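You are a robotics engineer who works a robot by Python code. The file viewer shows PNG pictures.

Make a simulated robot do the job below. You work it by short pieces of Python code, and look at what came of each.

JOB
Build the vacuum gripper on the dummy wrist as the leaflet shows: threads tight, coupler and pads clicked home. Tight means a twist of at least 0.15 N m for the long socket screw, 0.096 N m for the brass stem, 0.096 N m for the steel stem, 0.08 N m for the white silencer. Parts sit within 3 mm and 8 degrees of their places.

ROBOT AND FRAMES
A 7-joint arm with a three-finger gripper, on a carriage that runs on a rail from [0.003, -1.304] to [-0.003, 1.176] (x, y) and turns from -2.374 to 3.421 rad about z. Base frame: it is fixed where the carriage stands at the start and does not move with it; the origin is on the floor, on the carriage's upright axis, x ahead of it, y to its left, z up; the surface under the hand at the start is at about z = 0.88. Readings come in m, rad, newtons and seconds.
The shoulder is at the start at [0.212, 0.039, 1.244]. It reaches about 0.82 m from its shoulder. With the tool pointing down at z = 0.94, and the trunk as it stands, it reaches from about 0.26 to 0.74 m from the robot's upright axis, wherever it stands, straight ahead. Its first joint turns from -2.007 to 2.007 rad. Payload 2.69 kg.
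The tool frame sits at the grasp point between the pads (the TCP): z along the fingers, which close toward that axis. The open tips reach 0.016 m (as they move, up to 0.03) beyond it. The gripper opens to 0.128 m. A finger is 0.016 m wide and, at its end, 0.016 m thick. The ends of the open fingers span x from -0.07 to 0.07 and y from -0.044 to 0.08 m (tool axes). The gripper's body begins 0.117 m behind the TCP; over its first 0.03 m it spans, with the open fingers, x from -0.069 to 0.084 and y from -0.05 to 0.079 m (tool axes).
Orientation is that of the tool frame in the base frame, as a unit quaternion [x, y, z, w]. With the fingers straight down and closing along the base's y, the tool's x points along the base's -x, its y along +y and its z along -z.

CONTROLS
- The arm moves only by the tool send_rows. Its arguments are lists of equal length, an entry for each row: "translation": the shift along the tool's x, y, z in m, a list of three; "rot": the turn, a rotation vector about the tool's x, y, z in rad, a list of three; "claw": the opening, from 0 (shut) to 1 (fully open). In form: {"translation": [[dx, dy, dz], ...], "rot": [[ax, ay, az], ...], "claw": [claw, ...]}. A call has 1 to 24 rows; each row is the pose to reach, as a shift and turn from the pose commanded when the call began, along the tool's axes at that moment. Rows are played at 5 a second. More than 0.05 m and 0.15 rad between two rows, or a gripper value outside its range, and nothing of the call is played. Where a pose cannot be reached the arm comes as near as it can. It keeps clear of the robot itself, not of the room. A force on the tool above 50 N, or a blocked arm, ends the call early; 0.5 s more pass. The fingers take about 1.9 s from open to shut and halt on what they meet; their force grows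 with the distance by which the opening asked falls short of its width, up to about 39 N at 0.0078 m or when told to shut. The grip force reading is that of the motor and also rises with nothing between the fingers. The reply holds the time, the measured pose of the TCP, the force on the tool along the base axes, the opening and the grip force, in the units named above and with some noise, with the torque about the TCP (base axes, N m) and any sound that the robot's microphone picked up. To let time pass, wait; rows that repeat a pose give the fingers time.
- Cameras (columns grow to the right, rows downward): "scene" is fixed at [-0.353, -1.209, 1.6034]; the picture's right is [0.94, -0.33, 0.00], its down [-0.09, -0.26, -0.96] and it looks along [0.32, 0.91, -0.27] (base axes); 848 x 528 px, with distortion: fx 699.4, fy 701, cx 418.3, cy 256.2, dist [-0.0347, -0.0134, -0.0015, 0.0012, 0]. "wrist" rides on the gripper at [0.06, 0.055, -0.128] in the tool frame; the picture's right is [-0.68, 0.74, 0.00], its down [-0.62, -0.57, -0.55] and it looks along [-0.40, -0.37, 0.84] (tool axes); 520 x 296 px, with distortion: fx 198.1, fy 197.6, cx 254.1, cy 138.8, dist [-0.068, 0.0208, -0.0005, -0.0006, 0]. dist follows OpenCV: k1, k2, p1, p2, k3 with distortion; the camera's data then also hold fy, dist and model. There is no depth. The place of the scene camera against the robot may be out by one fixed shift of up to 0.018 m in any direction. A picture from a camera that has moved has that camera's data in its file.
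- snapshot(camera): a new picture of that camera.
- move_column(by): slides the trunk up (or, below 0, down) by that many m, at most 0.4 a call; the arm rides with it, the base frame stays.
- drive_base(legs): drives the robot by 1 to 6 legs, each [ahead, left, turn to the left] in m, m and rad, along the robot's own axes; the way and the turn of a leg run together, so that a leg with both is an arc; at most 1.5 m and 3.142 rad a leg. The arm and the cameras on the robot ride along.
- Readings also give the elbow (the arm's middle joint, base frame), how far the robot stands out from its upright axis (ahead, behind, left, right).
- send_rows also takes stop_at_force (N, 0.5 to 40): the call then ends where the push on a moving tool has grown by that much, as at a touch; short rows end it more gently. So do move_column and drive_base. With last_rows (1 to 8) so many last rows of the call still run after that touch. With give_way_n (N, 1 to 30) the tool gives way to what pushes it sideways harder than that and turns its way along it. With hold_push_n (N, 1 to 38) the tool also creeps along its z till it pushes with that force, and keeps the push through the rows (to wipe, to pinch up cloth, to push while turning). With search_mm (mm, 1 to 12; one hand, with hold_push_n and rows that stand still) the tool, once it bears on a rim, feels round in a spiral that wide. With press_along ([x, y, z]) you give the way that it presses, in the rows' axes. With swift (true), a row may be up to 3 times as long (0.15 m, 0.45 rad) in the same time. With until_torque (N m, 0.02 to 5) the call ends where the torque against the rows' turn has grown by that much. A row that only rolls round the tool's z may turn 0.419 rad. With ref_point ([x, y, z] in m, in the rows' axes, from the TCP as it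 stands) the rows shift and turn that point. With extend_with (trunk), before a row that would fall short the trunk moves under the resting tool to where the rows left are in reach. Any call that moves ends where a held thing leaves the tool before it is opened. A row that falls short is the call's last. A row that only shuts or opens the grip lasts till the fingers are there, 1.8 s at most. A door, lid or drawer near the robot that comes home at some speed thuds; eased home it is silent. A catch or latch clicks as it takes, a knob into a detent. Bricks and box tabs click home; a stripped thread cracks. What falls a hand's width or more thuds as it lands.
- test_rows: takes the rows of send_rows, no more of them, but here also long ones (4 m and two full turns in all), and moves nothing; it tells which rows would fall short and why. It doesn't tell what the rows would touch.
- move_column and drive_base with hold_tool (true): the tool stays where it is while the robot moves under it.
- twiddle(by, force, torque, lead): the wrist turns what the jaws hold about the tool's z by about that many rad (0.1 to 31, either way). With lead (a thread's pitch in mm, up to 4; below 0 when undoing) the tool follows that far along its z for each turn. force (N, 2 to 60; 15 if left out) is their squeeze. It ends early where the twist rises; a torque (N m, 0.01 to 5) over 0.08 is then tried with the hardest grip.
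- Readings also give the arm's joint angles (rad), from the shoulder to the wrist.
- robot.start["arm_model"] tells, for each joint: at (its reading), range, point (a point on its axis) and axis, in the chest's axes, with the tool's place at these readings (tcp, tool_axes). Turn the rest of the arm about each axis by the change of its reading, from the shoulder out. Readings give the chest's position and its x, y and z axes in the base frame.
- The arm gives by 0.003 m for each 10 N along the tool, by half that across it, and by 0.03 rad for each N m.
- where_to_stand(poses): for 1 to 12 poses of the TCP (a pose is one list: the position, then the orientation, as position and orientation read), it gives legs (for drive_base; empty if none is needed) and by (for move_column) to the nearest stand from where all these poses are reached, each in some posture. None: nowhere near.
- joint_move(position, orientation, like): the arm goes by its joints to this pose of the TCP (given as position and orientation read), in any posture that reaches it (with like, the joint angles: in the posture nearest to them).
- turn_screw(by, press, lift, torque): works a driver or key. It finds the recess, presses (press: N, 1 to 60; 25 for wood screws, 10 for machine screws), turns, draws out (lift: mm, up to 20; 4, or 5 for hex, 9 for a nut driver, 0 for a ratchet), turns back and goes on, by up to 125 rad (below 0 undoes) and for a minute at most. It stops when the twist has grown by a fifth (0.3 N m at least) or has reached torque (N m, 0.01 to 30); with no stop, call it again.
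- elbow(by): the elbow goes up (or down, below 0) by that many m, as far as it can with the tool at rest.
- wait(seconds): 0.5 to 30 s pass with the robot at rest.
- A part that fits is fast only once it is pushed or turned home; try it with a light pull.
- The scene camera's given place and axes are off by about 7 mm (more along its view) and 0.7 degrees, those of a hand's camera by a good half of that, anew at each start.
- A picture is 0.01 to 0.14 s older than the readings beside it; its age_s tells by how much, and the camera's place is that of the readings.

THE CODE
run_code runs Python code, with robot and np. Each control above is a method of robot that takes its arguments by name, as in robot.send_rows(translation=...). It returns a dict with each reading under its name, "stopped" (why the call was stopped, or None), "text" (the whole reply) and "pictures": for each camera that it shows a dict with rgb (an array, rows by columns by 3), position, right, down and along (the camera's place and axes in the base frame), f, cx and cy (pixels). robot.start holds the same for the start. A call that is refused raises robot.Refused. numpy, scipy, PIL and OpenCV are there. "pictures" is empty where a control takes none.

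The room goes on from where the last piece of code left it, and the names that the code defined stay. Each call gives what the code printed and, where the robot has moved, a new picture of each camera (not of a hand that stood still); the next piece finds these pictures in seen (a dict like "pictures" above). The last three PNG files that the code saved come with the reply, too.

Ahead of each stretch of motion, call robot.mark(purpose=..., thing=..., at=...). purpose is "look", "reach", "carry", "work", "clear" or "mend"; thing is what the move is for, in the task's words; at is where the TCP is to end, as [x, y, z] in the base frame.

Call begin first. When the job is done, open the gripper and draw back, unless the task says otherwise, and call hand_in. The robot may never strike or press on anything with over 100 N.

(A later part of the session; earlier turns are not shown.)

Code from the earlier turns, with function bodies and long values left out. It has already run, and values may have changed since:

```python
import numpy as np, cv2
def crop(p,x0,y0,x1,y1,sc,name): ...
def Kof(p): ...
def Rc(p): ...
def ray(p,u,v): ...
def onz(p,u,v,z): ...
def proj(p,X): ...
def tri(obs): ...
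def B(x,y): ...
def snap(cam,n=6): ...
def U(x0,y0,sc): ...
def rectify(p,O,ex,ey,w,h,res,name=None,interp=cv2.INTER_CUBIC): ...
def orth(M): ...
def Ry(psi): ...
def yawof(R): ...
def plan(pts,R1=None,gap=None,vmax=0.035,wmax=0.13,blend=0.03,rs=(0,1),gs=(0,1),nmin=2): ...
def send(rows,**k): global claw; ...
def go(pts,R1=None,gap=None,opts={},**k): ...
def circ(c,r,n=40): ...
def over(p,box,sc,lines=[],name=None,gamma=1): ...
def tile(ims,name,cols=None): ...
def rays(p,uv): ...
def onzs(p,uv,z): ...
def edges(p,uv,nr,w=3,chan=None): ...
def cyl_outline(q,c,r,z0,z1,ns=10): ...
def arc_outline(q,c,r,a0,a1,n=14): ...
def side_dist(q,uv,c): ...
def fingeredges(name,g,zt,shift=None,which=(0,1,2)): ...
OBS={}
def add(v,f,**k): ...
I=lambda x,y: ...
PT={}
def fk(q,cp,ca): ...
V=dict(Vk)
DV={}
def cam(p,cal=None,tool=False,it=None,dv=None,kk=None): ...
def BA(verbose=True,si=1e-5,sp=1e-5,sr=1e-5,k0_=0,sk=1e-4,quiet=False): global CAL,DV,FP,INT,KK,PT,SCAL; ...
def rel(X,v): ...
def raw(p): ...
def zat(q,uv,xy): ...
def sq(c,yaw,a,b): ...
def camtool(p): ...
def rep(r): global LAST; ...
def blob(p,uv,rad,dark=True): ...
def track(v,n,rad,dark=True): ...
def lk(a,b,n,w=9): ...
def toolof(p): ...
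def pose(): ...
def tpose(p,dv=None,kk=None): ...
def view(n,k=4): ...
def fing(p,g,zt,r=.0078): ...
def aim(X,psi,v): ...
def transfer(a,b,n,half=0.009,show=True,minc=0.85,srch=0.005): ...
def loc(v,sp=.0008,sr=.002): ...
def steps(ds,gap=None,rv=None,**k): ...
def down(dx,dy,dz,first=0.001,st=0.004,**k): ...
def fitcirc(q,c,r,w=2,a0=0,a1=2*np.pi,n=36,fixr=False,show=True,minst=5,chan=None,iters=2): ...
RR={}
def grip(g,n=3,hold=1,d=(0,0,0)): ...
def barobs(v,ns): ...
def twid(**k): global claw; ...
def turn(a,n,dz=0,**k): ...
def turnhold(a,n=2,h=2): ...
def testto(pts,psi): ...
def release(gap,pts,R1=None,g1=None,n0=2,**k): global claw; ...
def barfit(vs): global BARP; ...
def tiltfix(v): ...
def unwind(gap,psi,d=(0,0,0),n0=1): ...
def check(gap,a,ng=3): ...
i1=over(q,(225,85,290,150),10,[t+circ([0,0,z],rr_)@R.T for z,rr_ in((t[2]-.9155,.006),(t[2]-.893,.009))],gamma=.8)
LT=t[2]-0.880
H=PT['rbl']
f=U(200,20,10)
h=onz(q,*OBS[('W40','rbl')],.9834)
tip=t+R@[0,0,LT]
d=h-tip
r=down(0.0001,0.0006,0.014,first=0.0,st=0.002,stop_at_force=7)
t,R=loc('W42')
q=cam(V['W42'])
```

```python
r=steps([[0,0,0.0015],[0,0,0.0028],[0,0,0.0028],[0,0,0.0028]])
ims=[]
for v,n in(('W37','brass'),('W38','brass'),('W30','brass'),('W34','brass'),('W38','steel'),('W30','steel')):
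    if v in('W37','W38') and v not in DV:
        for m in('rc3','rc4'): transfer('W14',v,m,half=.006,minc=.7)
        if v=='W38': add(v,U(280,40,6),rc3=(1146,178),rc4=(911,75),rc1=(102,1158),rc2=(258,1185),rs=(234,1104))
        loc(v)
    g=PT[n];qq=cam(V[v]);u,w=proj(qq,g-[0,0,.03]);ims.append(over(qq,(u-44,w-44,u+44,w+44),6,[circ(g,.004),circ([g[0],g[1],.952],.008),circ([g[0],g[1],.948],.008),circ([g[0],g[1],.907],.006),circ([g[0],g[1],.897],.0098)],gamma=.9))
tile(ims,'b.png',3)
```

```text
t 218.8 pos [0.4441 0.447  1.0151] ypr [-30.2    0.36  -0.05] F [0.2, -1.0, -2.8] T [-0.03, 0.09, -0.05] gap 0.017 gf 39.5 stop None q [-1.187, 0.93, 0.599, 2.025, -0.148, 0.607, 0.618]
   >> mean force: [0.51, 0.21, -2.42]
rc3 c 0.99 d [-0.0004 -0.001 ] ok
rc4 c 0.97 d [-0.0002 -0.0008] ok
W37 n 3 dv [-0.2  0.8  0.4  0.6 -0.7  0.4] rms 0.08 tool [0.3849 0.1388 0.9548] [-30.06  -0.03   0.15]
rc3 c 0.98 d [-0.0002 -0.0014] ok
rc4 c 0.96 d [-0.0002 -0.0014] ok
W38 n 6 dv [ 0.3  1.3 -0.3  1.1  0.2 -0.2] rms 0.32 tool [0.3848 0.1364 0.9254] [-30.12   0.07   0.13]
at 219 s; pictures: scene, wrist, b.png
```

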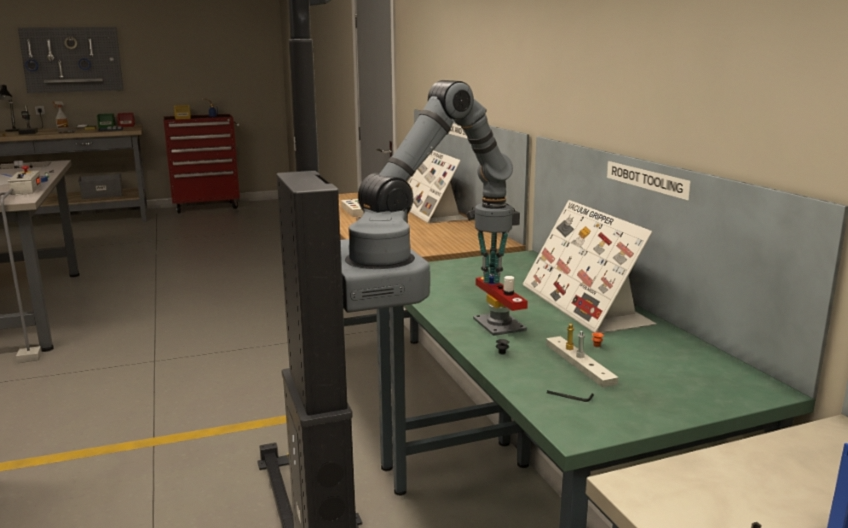

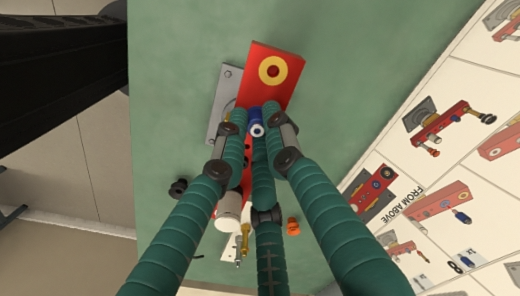

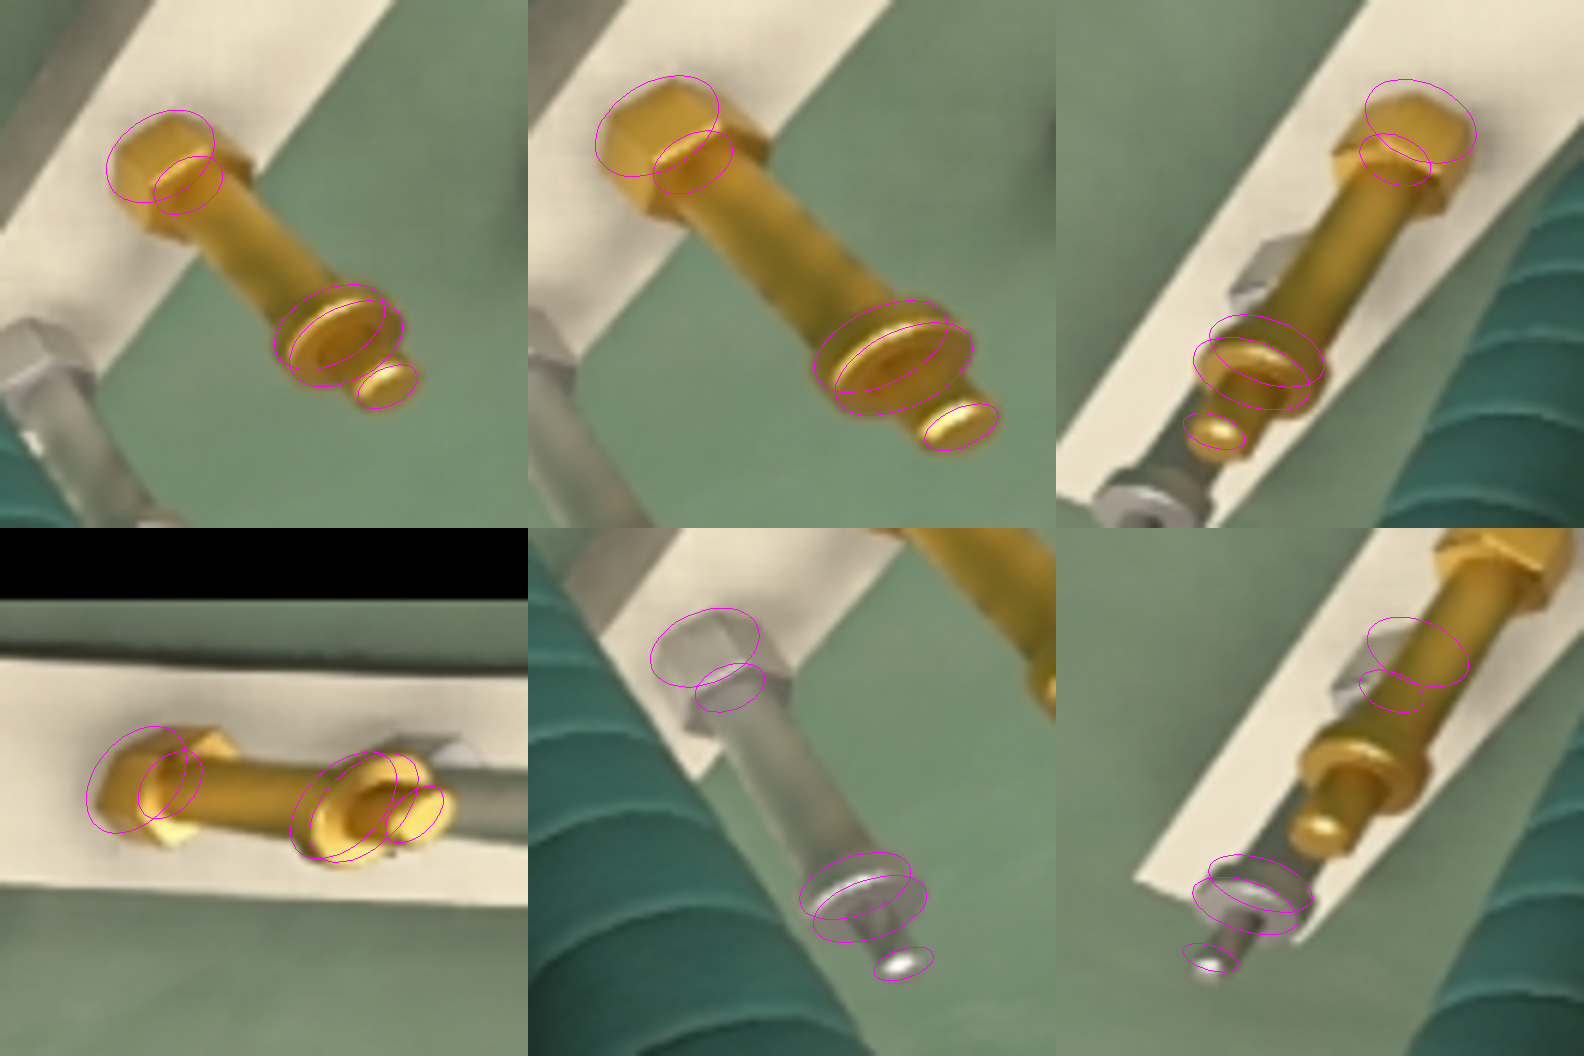

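```python
t,R=pose();g=PT['brass']
robot.mark(purpose="reach",thing="brass stem",at=[g[0],g[1],0.9685])
r=release(0.029,[[t[0],t[1],1.095],[g[0],g[1],1.075],[g[0],g[1],1.0]],-15,0.035,n0=2,blend=0.04,vmax=0.032,rs=(.1,.9))
q=view('W43')
for m in('rc3','rc4'): transfer('W14','W43',m,half=.006,minc=.8)
t,R=loc('W43');q=cam(V['W43'])
def stemlines(g,rb=.004,dz=0): return [circ([g[0],g[1],z+dz],r_) for z,r_ in((.9614,rb),(.952,.008),(.897,.0098))]
over(q,(210,60,310,160),11,stemlines(g)+fing(q,r['finger_gap'],.029),'a.png',gamma=.9)
```

```text
t 223.7 pos [0.5168 0.1571 1.0009] ypr [-14.94  -0.62   0.26] F [-0.6, 0.8, 0.4] T [-0.02, 0.0, -0.01] gap 0.0353 gf 0.1 stop None q [-0.609, 1.042, 0.688, 1.922, -0.136, 0.609, -0.349]
rc3 c 0.99 d [ 0.0006 -0.0002] ok
rc4 c 0.98 d [0.0008 0.    ] ok
W43 n 2 dv [-0.6  0.1  0.   0.1  0.3  0.5] rms 0.09 tool [0.5161 0.1572 1.0009] [-14.91  -0.6    0.27]
at 224 s; pictures: scene, wrist, a.png
```

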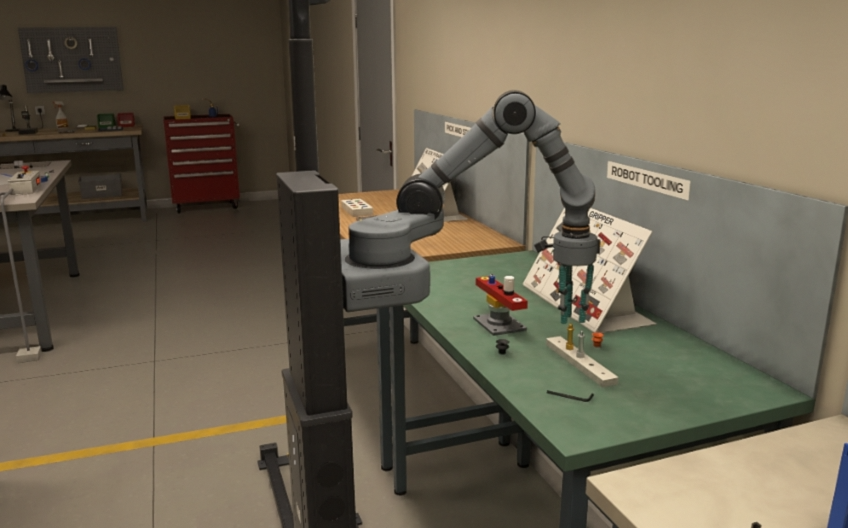

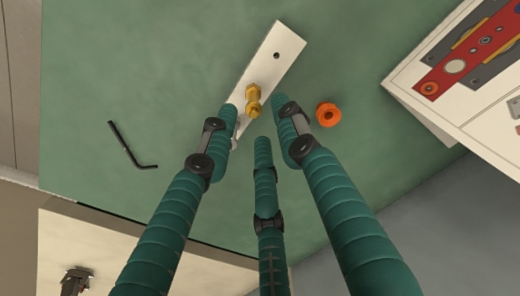

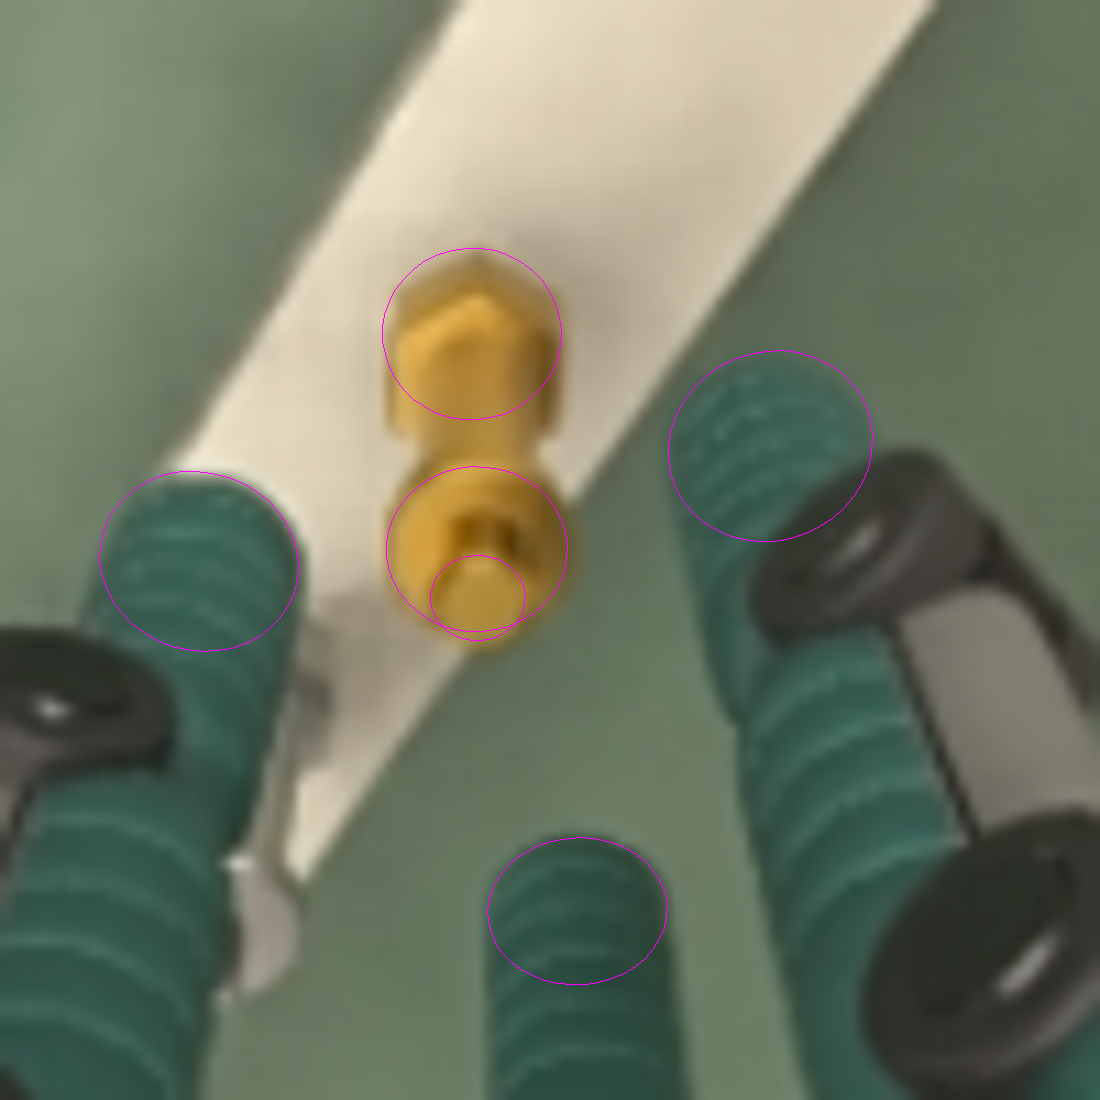

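```python
PT['brass']=np.array([0.5145,0.1551,0.9614]);tg=np.array([0.5145,0.1551,0.9685]);X,Rr=aim(tg,-15,'W43')
r=go([X],Rr,0.028,vmax=0.012)
q=view('W44')
PT['rh']=onz(cam(V['W43']),*blob(V['W43'],(276.5,55.5),6),0.897);OBS[('W43','rh')]=proj(cam(V['W43']),PT['rh']);print(PT['rh'])
for m in('rc3','rc4','rh'): transfer('W43','W44',m,half=.006,minc=.8)
t,R=loc('W44');q=cam(V['W44']);print(tg-t)
over(q,(210,60,310,160),11,stemlines(PT['brass'])+fing(q,r['finger_gap'],.0285),'a.png',gamma=.9)
```

```text
t 225.0 pos [0.514  0.1541 0.9686] ypr [-14.95  -0.02  -0.16] F [-1.4, -0.1, 0.9] T [-0.02, -0.01, -0.01] gap 0.0291 gf 0.1 stop None q [-0.614, 1.051, 0.78, 1.915, -0.133, 0.518, -0.311]
[0.5143 0.2035 0.897 ]
rc3 c 1.00 d [ 0.0008 -0.001 ] ok
rc4 c 1.00 d [ 0.001  -0.0008] ok
rh c 0.99 d [ 0.001 -0.001] ok
W44 n 3 dv [-0.8  0.9 -0.1  0.4  0.3  0.5] rms 0.11 tool [0.5132 0.155  0.9685] [-14.92  -0.01  -0.13]
[ 0.0013  0.0001 -0.    ]
at 225 s; pictures: scene, wrist, a.png
```

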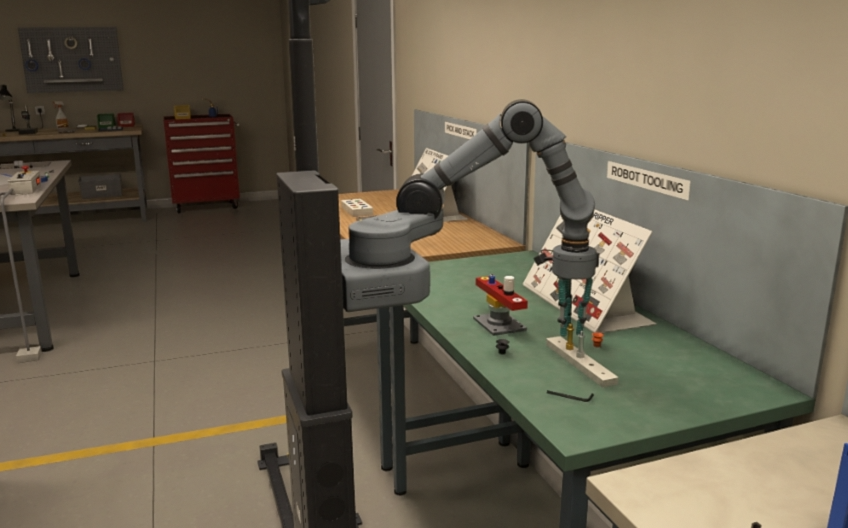

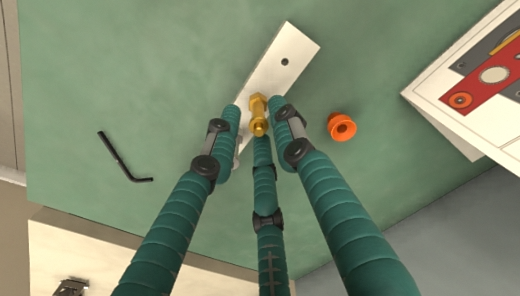

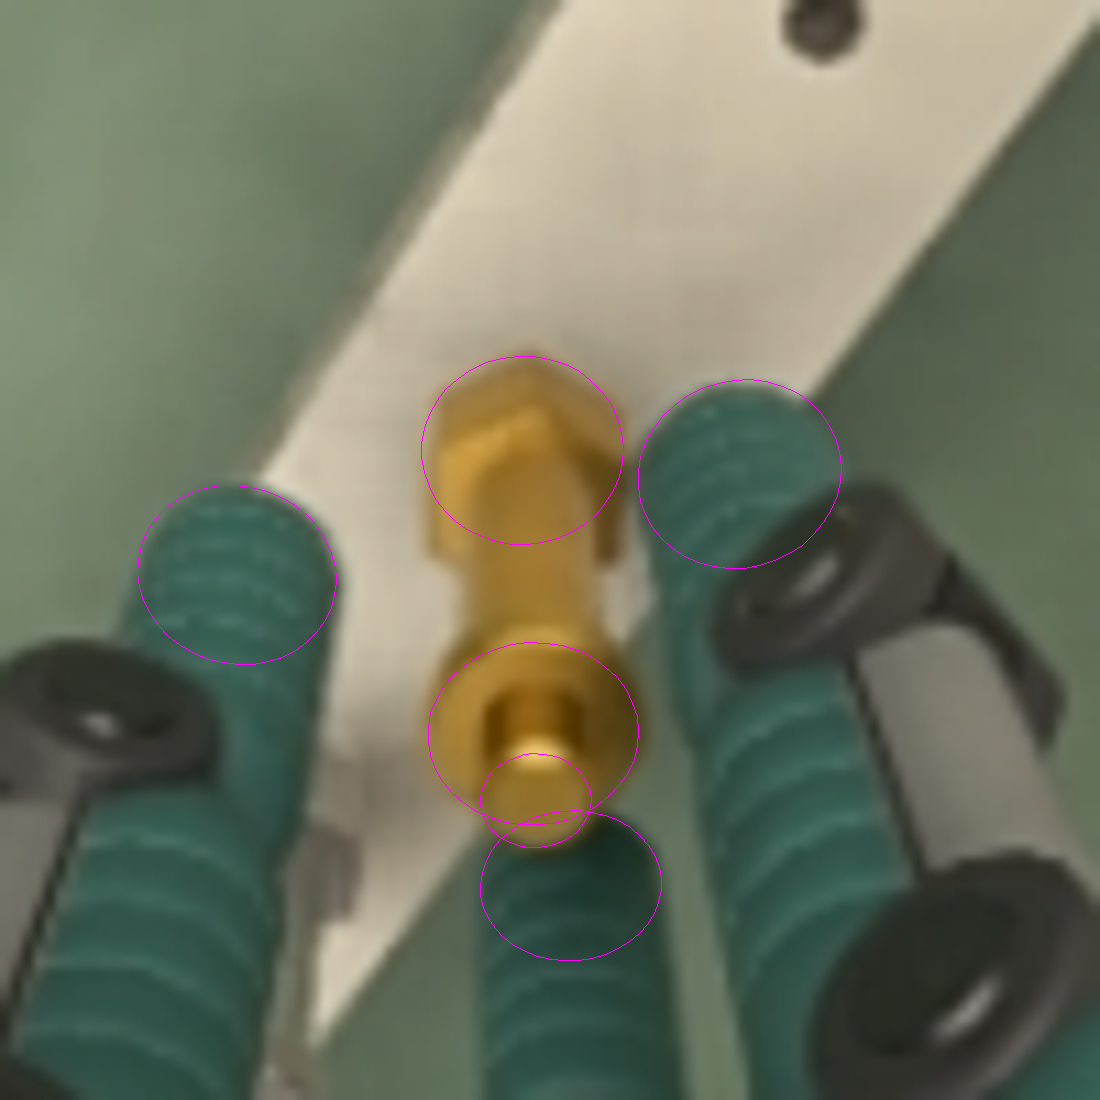

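```python
r=grip(0.007,4,1,d=(0.0013,0.0001,0))
q=view('W45')
for m in('rc3','rc4','rh'): transfer('W44','W45',m,half=.006,minc=.8,show=False)
t,R=loc('W45');q=cam(V['W45']);ZG=t[2]
def inhand(q,rb=.004): 
    t,R=tpose(q);return [t+circ([0,0,ZG-z],r_)@R.T for z,r_ in((.9614,rb),(.952,.008),(.897,.0098))]
over(q,(225,80,290,150),10,inhand(q),'c.png',gamma=.9)
H=PT['ry'];t,R=pose()
if r['grasp_force']>20 and r['finger_gap']>0.013:
    robot.mark(purpose="carry",thing="brass stem",at=[H[0],H[1],1.059])
    r=go([[t[0],t[1],1.135],[H[0],H[1],1.135],[H[0],H[1],1.088]],-15,blend=0.06,vmax=0.03)
    q=view('W46');t,R=tpose(q)
    over(q,(200,50,320,160),10,[circ(PT[n],RR[n]) for n in('ry',)]+inhand(q),'b.png',gamma=.9)
    S2=snap('scene');crop(S2,460,235,530,305,13,'a.png')
```

```text
t 226.6 pos [0.5143 0.1549 0.9685] ypr [-15.02   0.01  -0.12] F [0.6, -0.3, -0.5] T [-0.02, 0.02, 0.01] gap 0.0164 gf 38.5 stop None q [-0.614, 1.047, 0.78, 1.911, -0.133, 0.52, -0.307]
   >> mean force: [0.13, -0.16, -0.12]
W45 n 3 dv [-0.6  0.9  0.1  0.4  0.1  0.5] rms 0.14 tool [0.5137 0.1558 0.9686] [-14.99   0.02  -0.09]
t 231.7 pos [0.4434 0.4911 1.0879] ypr [-15.02   0.03  -0.08] F [0.6, 0.3, -0.9] T [0.01, 0.03, 0.03] gap 0.0164 gf 38.7 stop None q [-1.141, 0.747, 0.44, 1.915, -0.243, 0.92, 0.41]
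at 232 s; pictures: scene, wrist, c.png, b.png, a.png
```

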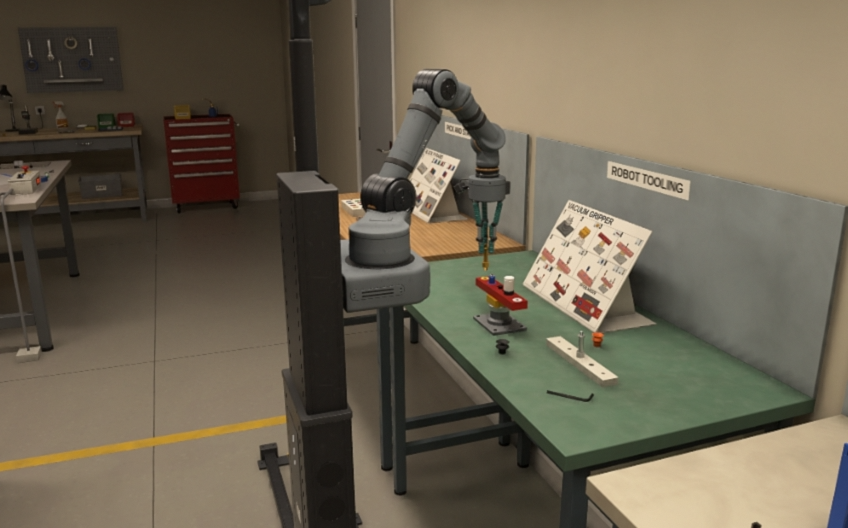

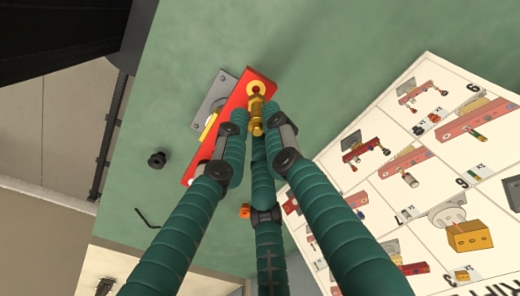

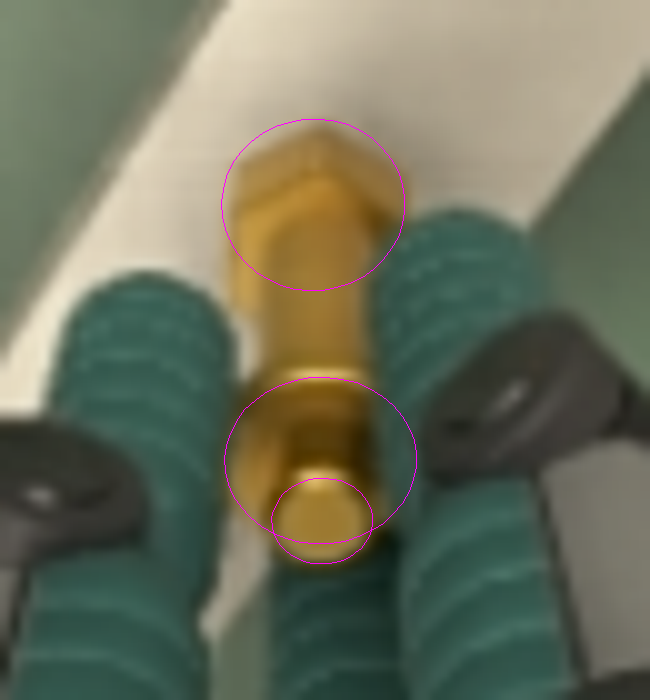

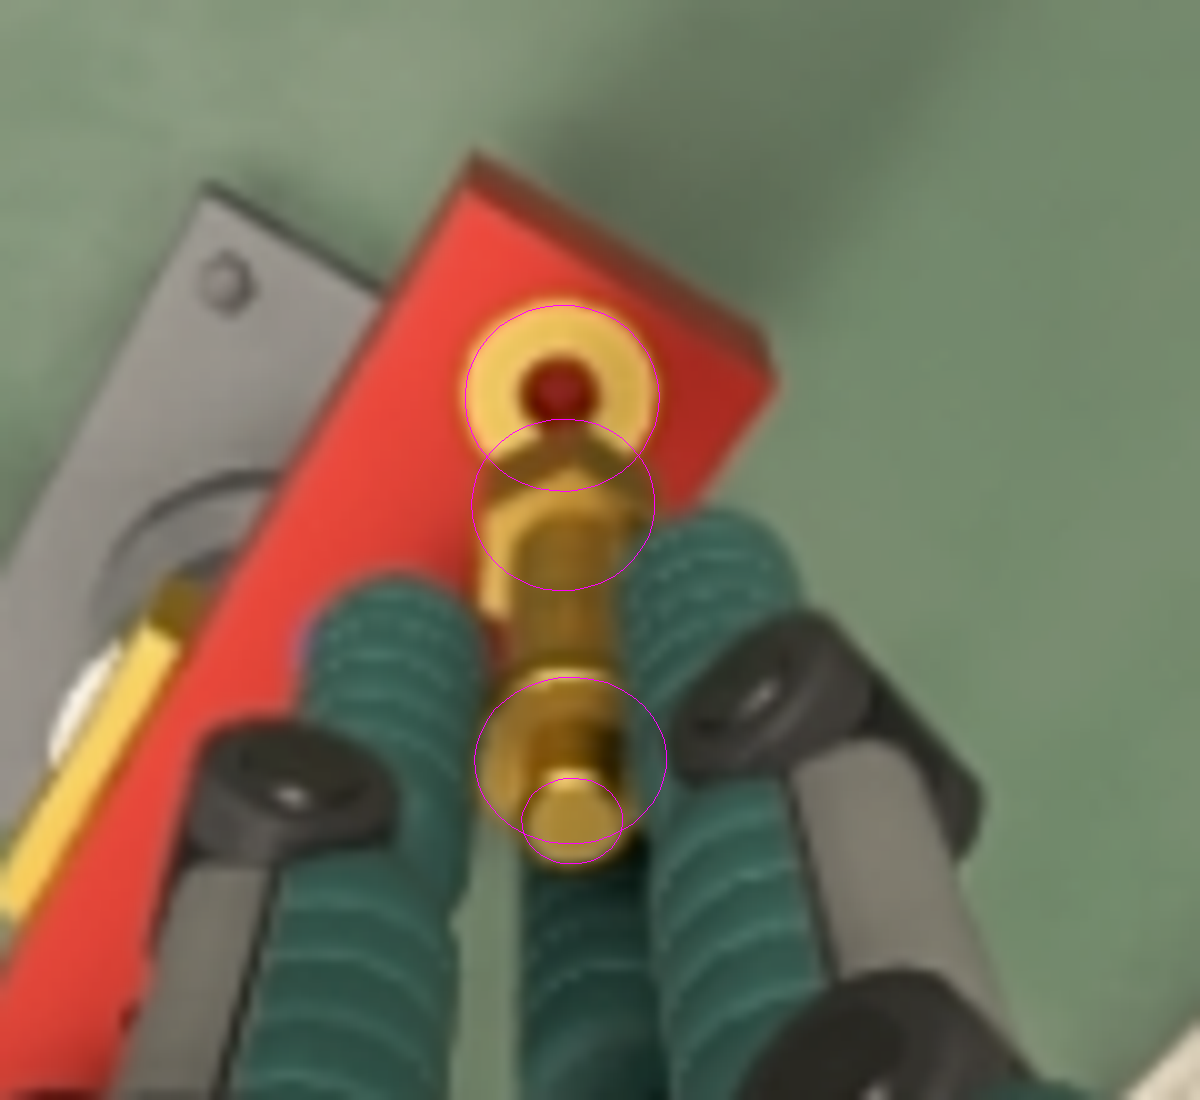

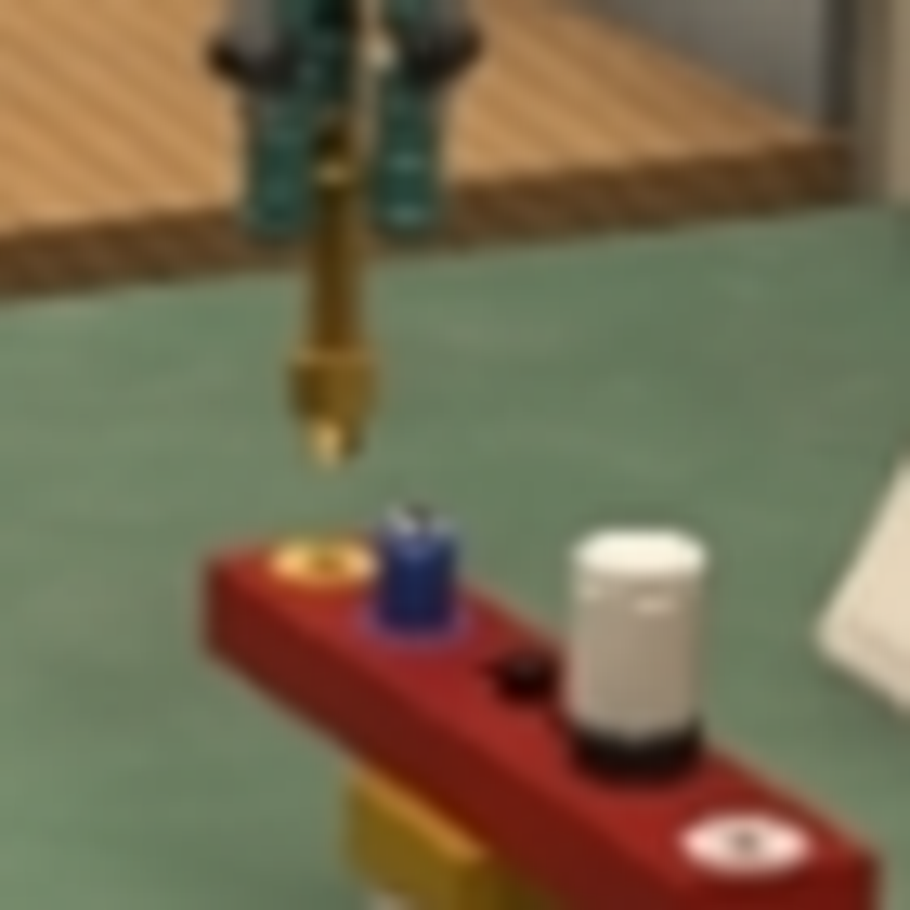

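```python
b=np.radians(122.5);c,_=fitcirc(q,H,.0116,w=2,a0=b-2,a1=b+2,fixr=True);c2,_=fitcirc(q,c,.0048,w=1.5,a0=b-2,a1=b+2);OBS[('W46','ry')]=proj(q,c)
add('W46',U(200,50,10),boltL=(227,284),pL=(203,195))
t,R=loc('W46');q=cam(V['W46']);h=onz(q,*OBS[('W46','ry')],.9833)
t5,R5=tpose(V['W45']);off=(np.array([0.5145,0.1551,0.887])-t5)@R5;print(off)
qt=cam(V['W46'],tool=True);print('hex corner',onz(qt,*U(200,50,10)(570,424),ZG-.897))
tip=t+R@off;d=h-tip;print(h,tip,d)
if np.linalg.norm(d[:2])<0.003:
    r=down(d[0],d[1],0.034,first=0.004,st=0.003,stop_at_force=4)
    q=view('W47');transfer('W46','W47','boltL');transfer('W46','W47','pL',half=.006)
    for n,u in(('e1',(467,190)),('e2',(779,381))): OBS[('W46',n)]=np.array(U(200,50,10)(*u));PT[n]=onz(cam(V['W46']),*OBS[('W46',n)],.9833);transfer('W46','W47',n,half=.005)
    t,R=loc('W47');q=cam(V['W47']);print('tip',t+R@off)
    over(q,(200,50,320,160),10,[circ(PT[n],RR[n]) for n in('ry',)]+inhand(q),'b.png',gamma=.9)
    S2=snap('scene');crop(S2,460,235,530,305,13,'a.png')
```

```text
circ [0.4428 0.4915 0.9833] r 0.0116 n 36 mad mm 0.12
circ [0.4428 0.4916 0.9833] r 0.0049 n 36 mad mm 0.01
W46 n 3 dv [ 0.5 -0.3  0.3 -1.3  0.   0.4] rms 0.12 tool [0.4439 0.4908 1.0882] [-15.     0.03  -0.15]
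[-0.0009 -0.0004  0.0816]
hex corner [0.0064 0.0067 0.0716]
[0.4434 0.491  0.9833] [0.4447 0.49   1.0066] [-0.0013  0.001  -0.0233]
t 234.4 pos [0.4434 0.4906 1.0589] ypr [-15.03  -0.21  -0.15] F [2.1, -1.1, 0.0] T [-0.03, -0.11, -0.04] gap 0.0164 gf 39.3 stop stopped in row 11: the force on the tool changed by as much as was asked; the commanded pose now lies on the row's line, as far along as the tool got q [-1.157, 0.766, 0.504, 1.953, -0.209, 0.791, 0.447]
   >> stopped in row 11: the force on the tool changed by as much as was asked; the commanded pose now lies on the row's line, as far along as the tool got
boltL c 0.94 d [ 0.0002 -0.0004] ok
pL c 0.99 d [0.0002 0.    ] ok
e1 c 0.99 d [0. 0.] ok
e2 c 0.97 d [ 0.0002 -0.0006] ok
W47 n 4 dv [-0.   0.2 -0.1 -0.   0.6  0.5] rms 0.16 tool [0.4434 0.4908 1.0588] [-15.    -0.18  -0.15]
tip [0.4444 0.49   0.9772]
at 234 s; pictures: scene, wrist, b.png, a.png
```

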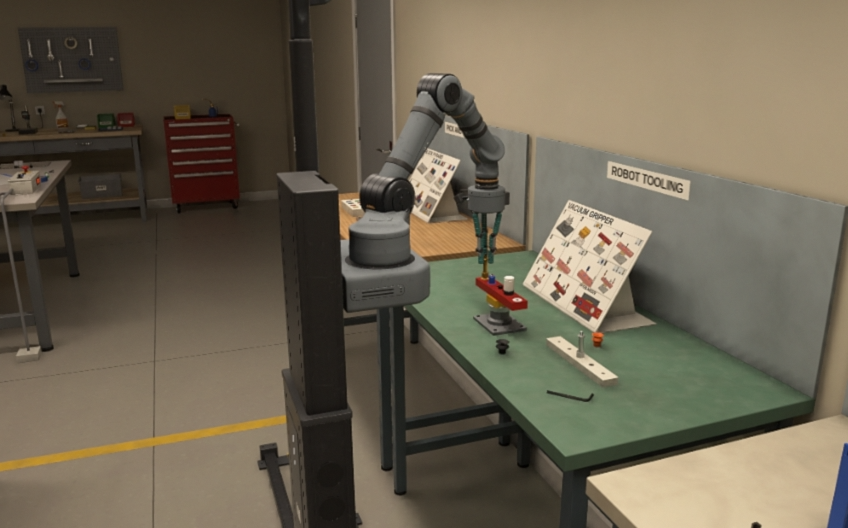

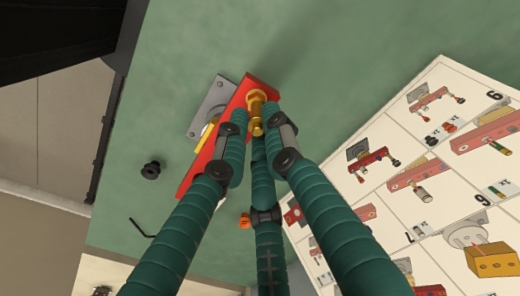

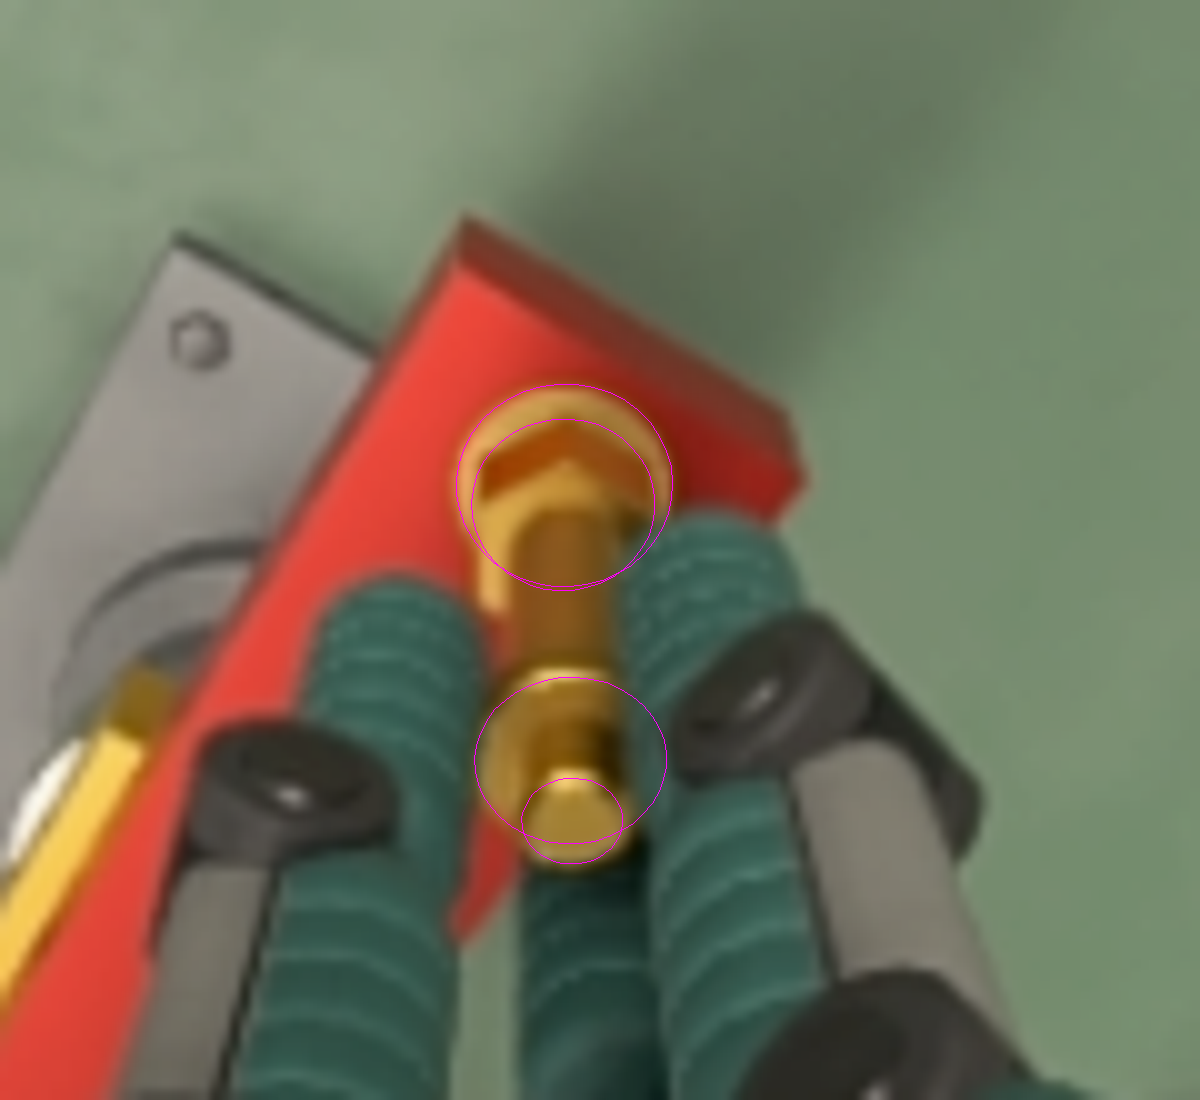

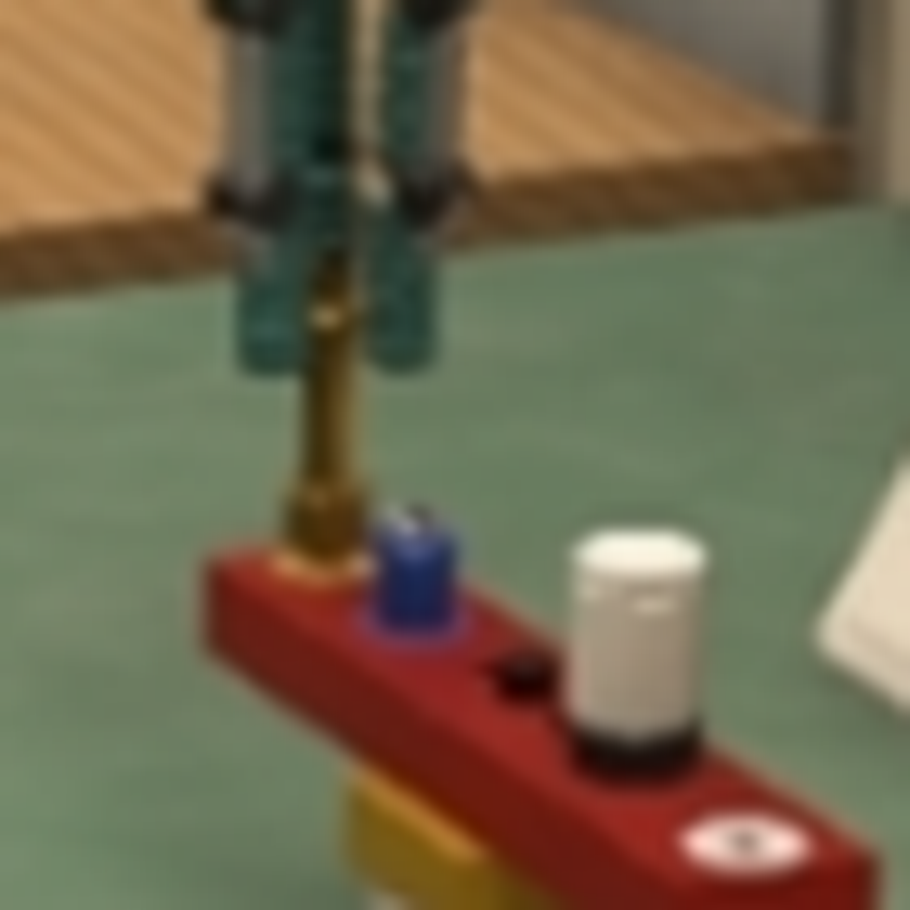

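```python
robot.mark(purpose="work",thing="brass stem",at=[H[0],H[1],1.055])
r=steps([[0.0004,-0.0002,-0.0008],[0.0004,-0.0002,-0.0016],[0.0004,-0.0002,-0.0016]])
if r['force'][2]>0.8:
    r=twid(by=31,force=25,torque=0.16,lead=1.2)
q=view('W48')
for n in('boltL','pL','e1','e2'): transfer('W47','W48',n,half=.006,minc=.8,show=False)
if any(w=='W48' for w,n in OBS): loc('W48')
q=cam(V['W48'])
over(q,(200,50,320,160),10,[circ(PT[n],RR[n]) for n in('ry',)]+stemlines(H,dz=.9833-.897),'b.png',gamma=.9)
S2=snap('scene');crop(S2,460,235,530,305,13,'a.png')
```

```text
t 235.1 pos [0.4434 0.4907 1.0588] ypr [-15.03  -0.21  -0.15] F [0.9, -1.3, 1.4] T [-0.01, -0.08, -0.03] gap 0.0164 gf 38.5 stop None q [-1.157, 0.764, 0.504, 1.953, -0.209, 0.791, 0.447]
t 294.3 pos [0.4429 0.4911 1.0545] ypr [49.84  0.35 -0.16] F [0.7, 0.0, 0.4] T [0.01, -0.02, -0.01] gap 0.025 gf 0.0 stop the twist at the wrist rose to the torque asked for q [-0.518, -0.155, 0.447, 2.087, -0.178, 0.714, -0.391]
   >> mean force: [-0.17, 0.02, 0.08]
   >> fingers rolled: 24.976
   >> strokes: 11
   >> stopped: the twist at the wrist rose to the torque asked for
W48 n 2 dv [ 0.6  0.2  0.   0.2 -0.5 -0. ] rms 0.08 tool [0.4435 0.4913 1.0546] [49.84  0.31 -0.15]
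at 294 s; pictures: scene, wrist, b.png, a.png
```

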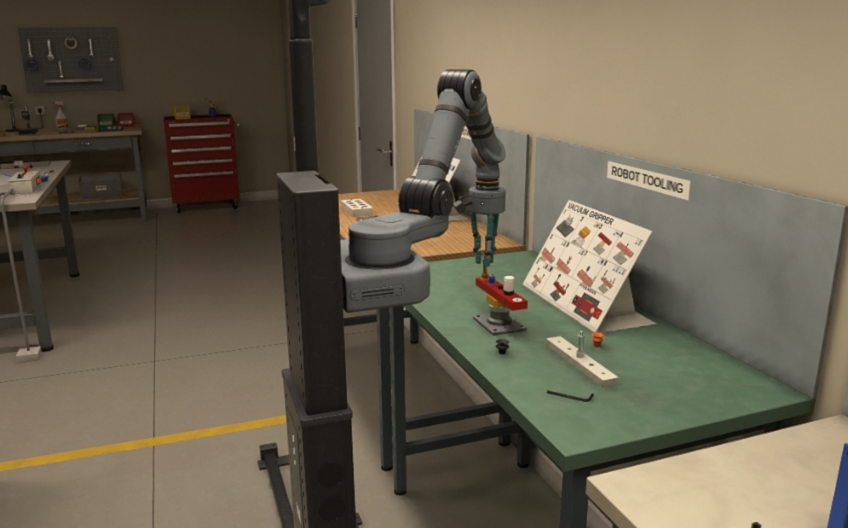

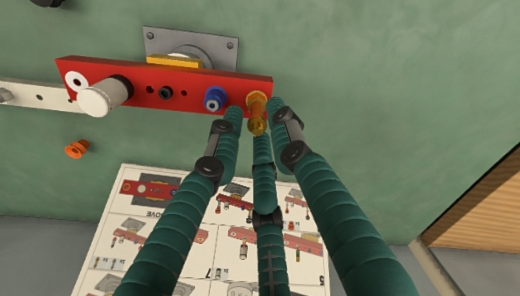

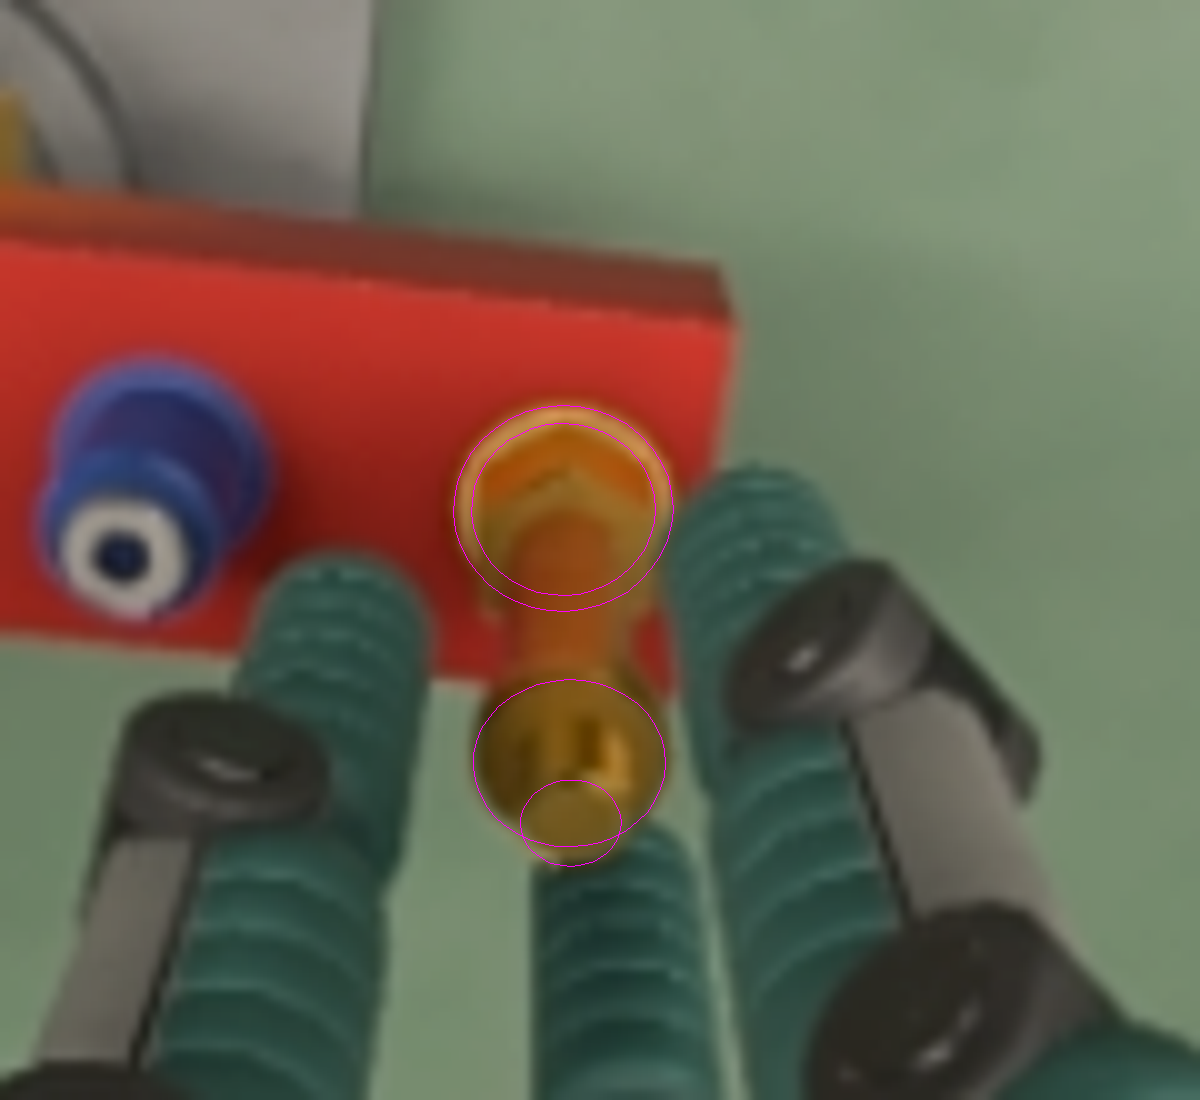

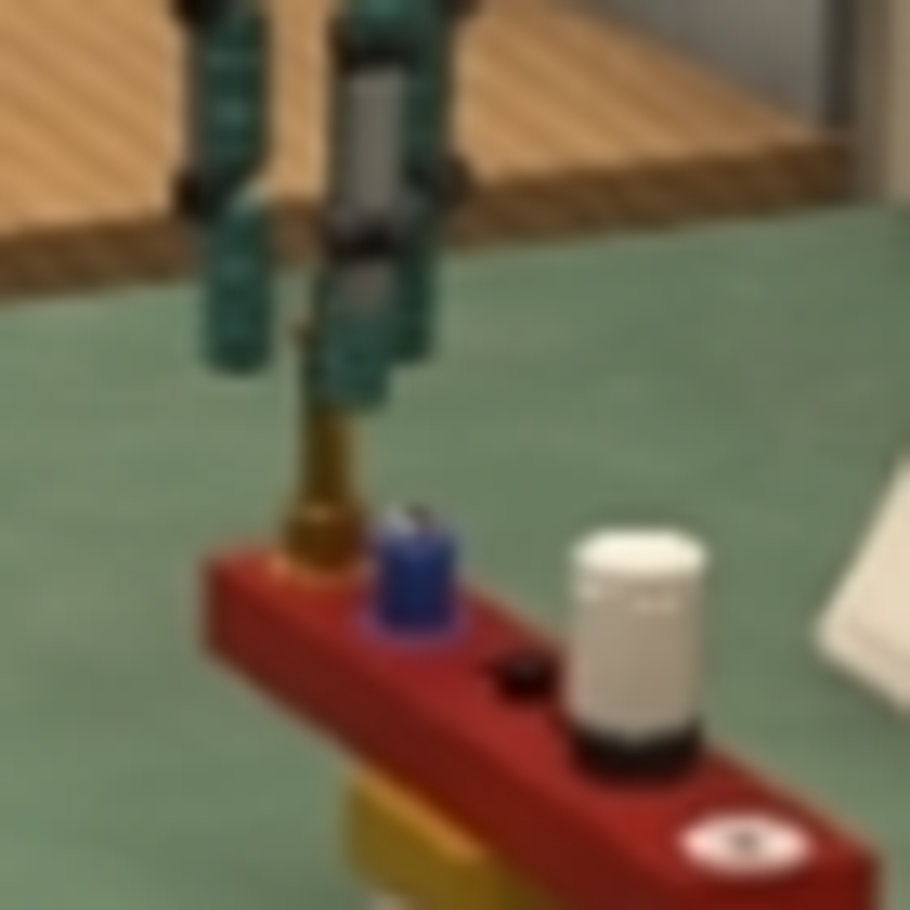

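```python
t,R=pose();g=PT['steel']=np.array([0.5146,0.1073,0.9610])
robot.mark(purpose="reach",thing="steel stem",at=[g[0],g[1],0.970])
r=go([[t[0],t[1],1.125],[g[0],g[1],1.07],[g[0],g[1],1.0]],-15,0.035,blend=0.035,vmax=0.032,rs=(.1,.85))
q=view('W49')
for m in('rh',): transfer('W43','W49',m,half=.006,minc=.8)
t,R=loc('W49');q=cam(V['W49'])
c,rr=fitcirc(q,[0.5145,0.1553,.897],.005)
over(q,(210,30,310,160),10,stemlines(g,.0025)+fing(q,r['finger_gap'],.029)+[circ(c,rr)],'a.png',gamma=1.2)
```

```text
t 299.0 pos [0.5133 0.1069 1.0007] ypr [-14.94   0.23  -0.09] F [0.7, 0.6, -0.9] T [0.0, 0.03, 0.01] gap 0.0343 gf 0.0 stop None q [0.065, 0.253, 0.597, 2.142, -0.124, 0.471, -0.176]
rh c 0.98 d [ 0.0008 -0.0008] ok
W49 n 1 dv [-0.7  0.7 -0.   0.4  0.4  0.4] rms 0.06 tool [0.5126 0.1076 1.0007] [-14.92   0.25  -0.07]
circ [0.5144 0.1552 0.897 ] r 0.0047 n 36 mad mm 0.01
at 299 s; pictures: scene, wrist, a.png
```

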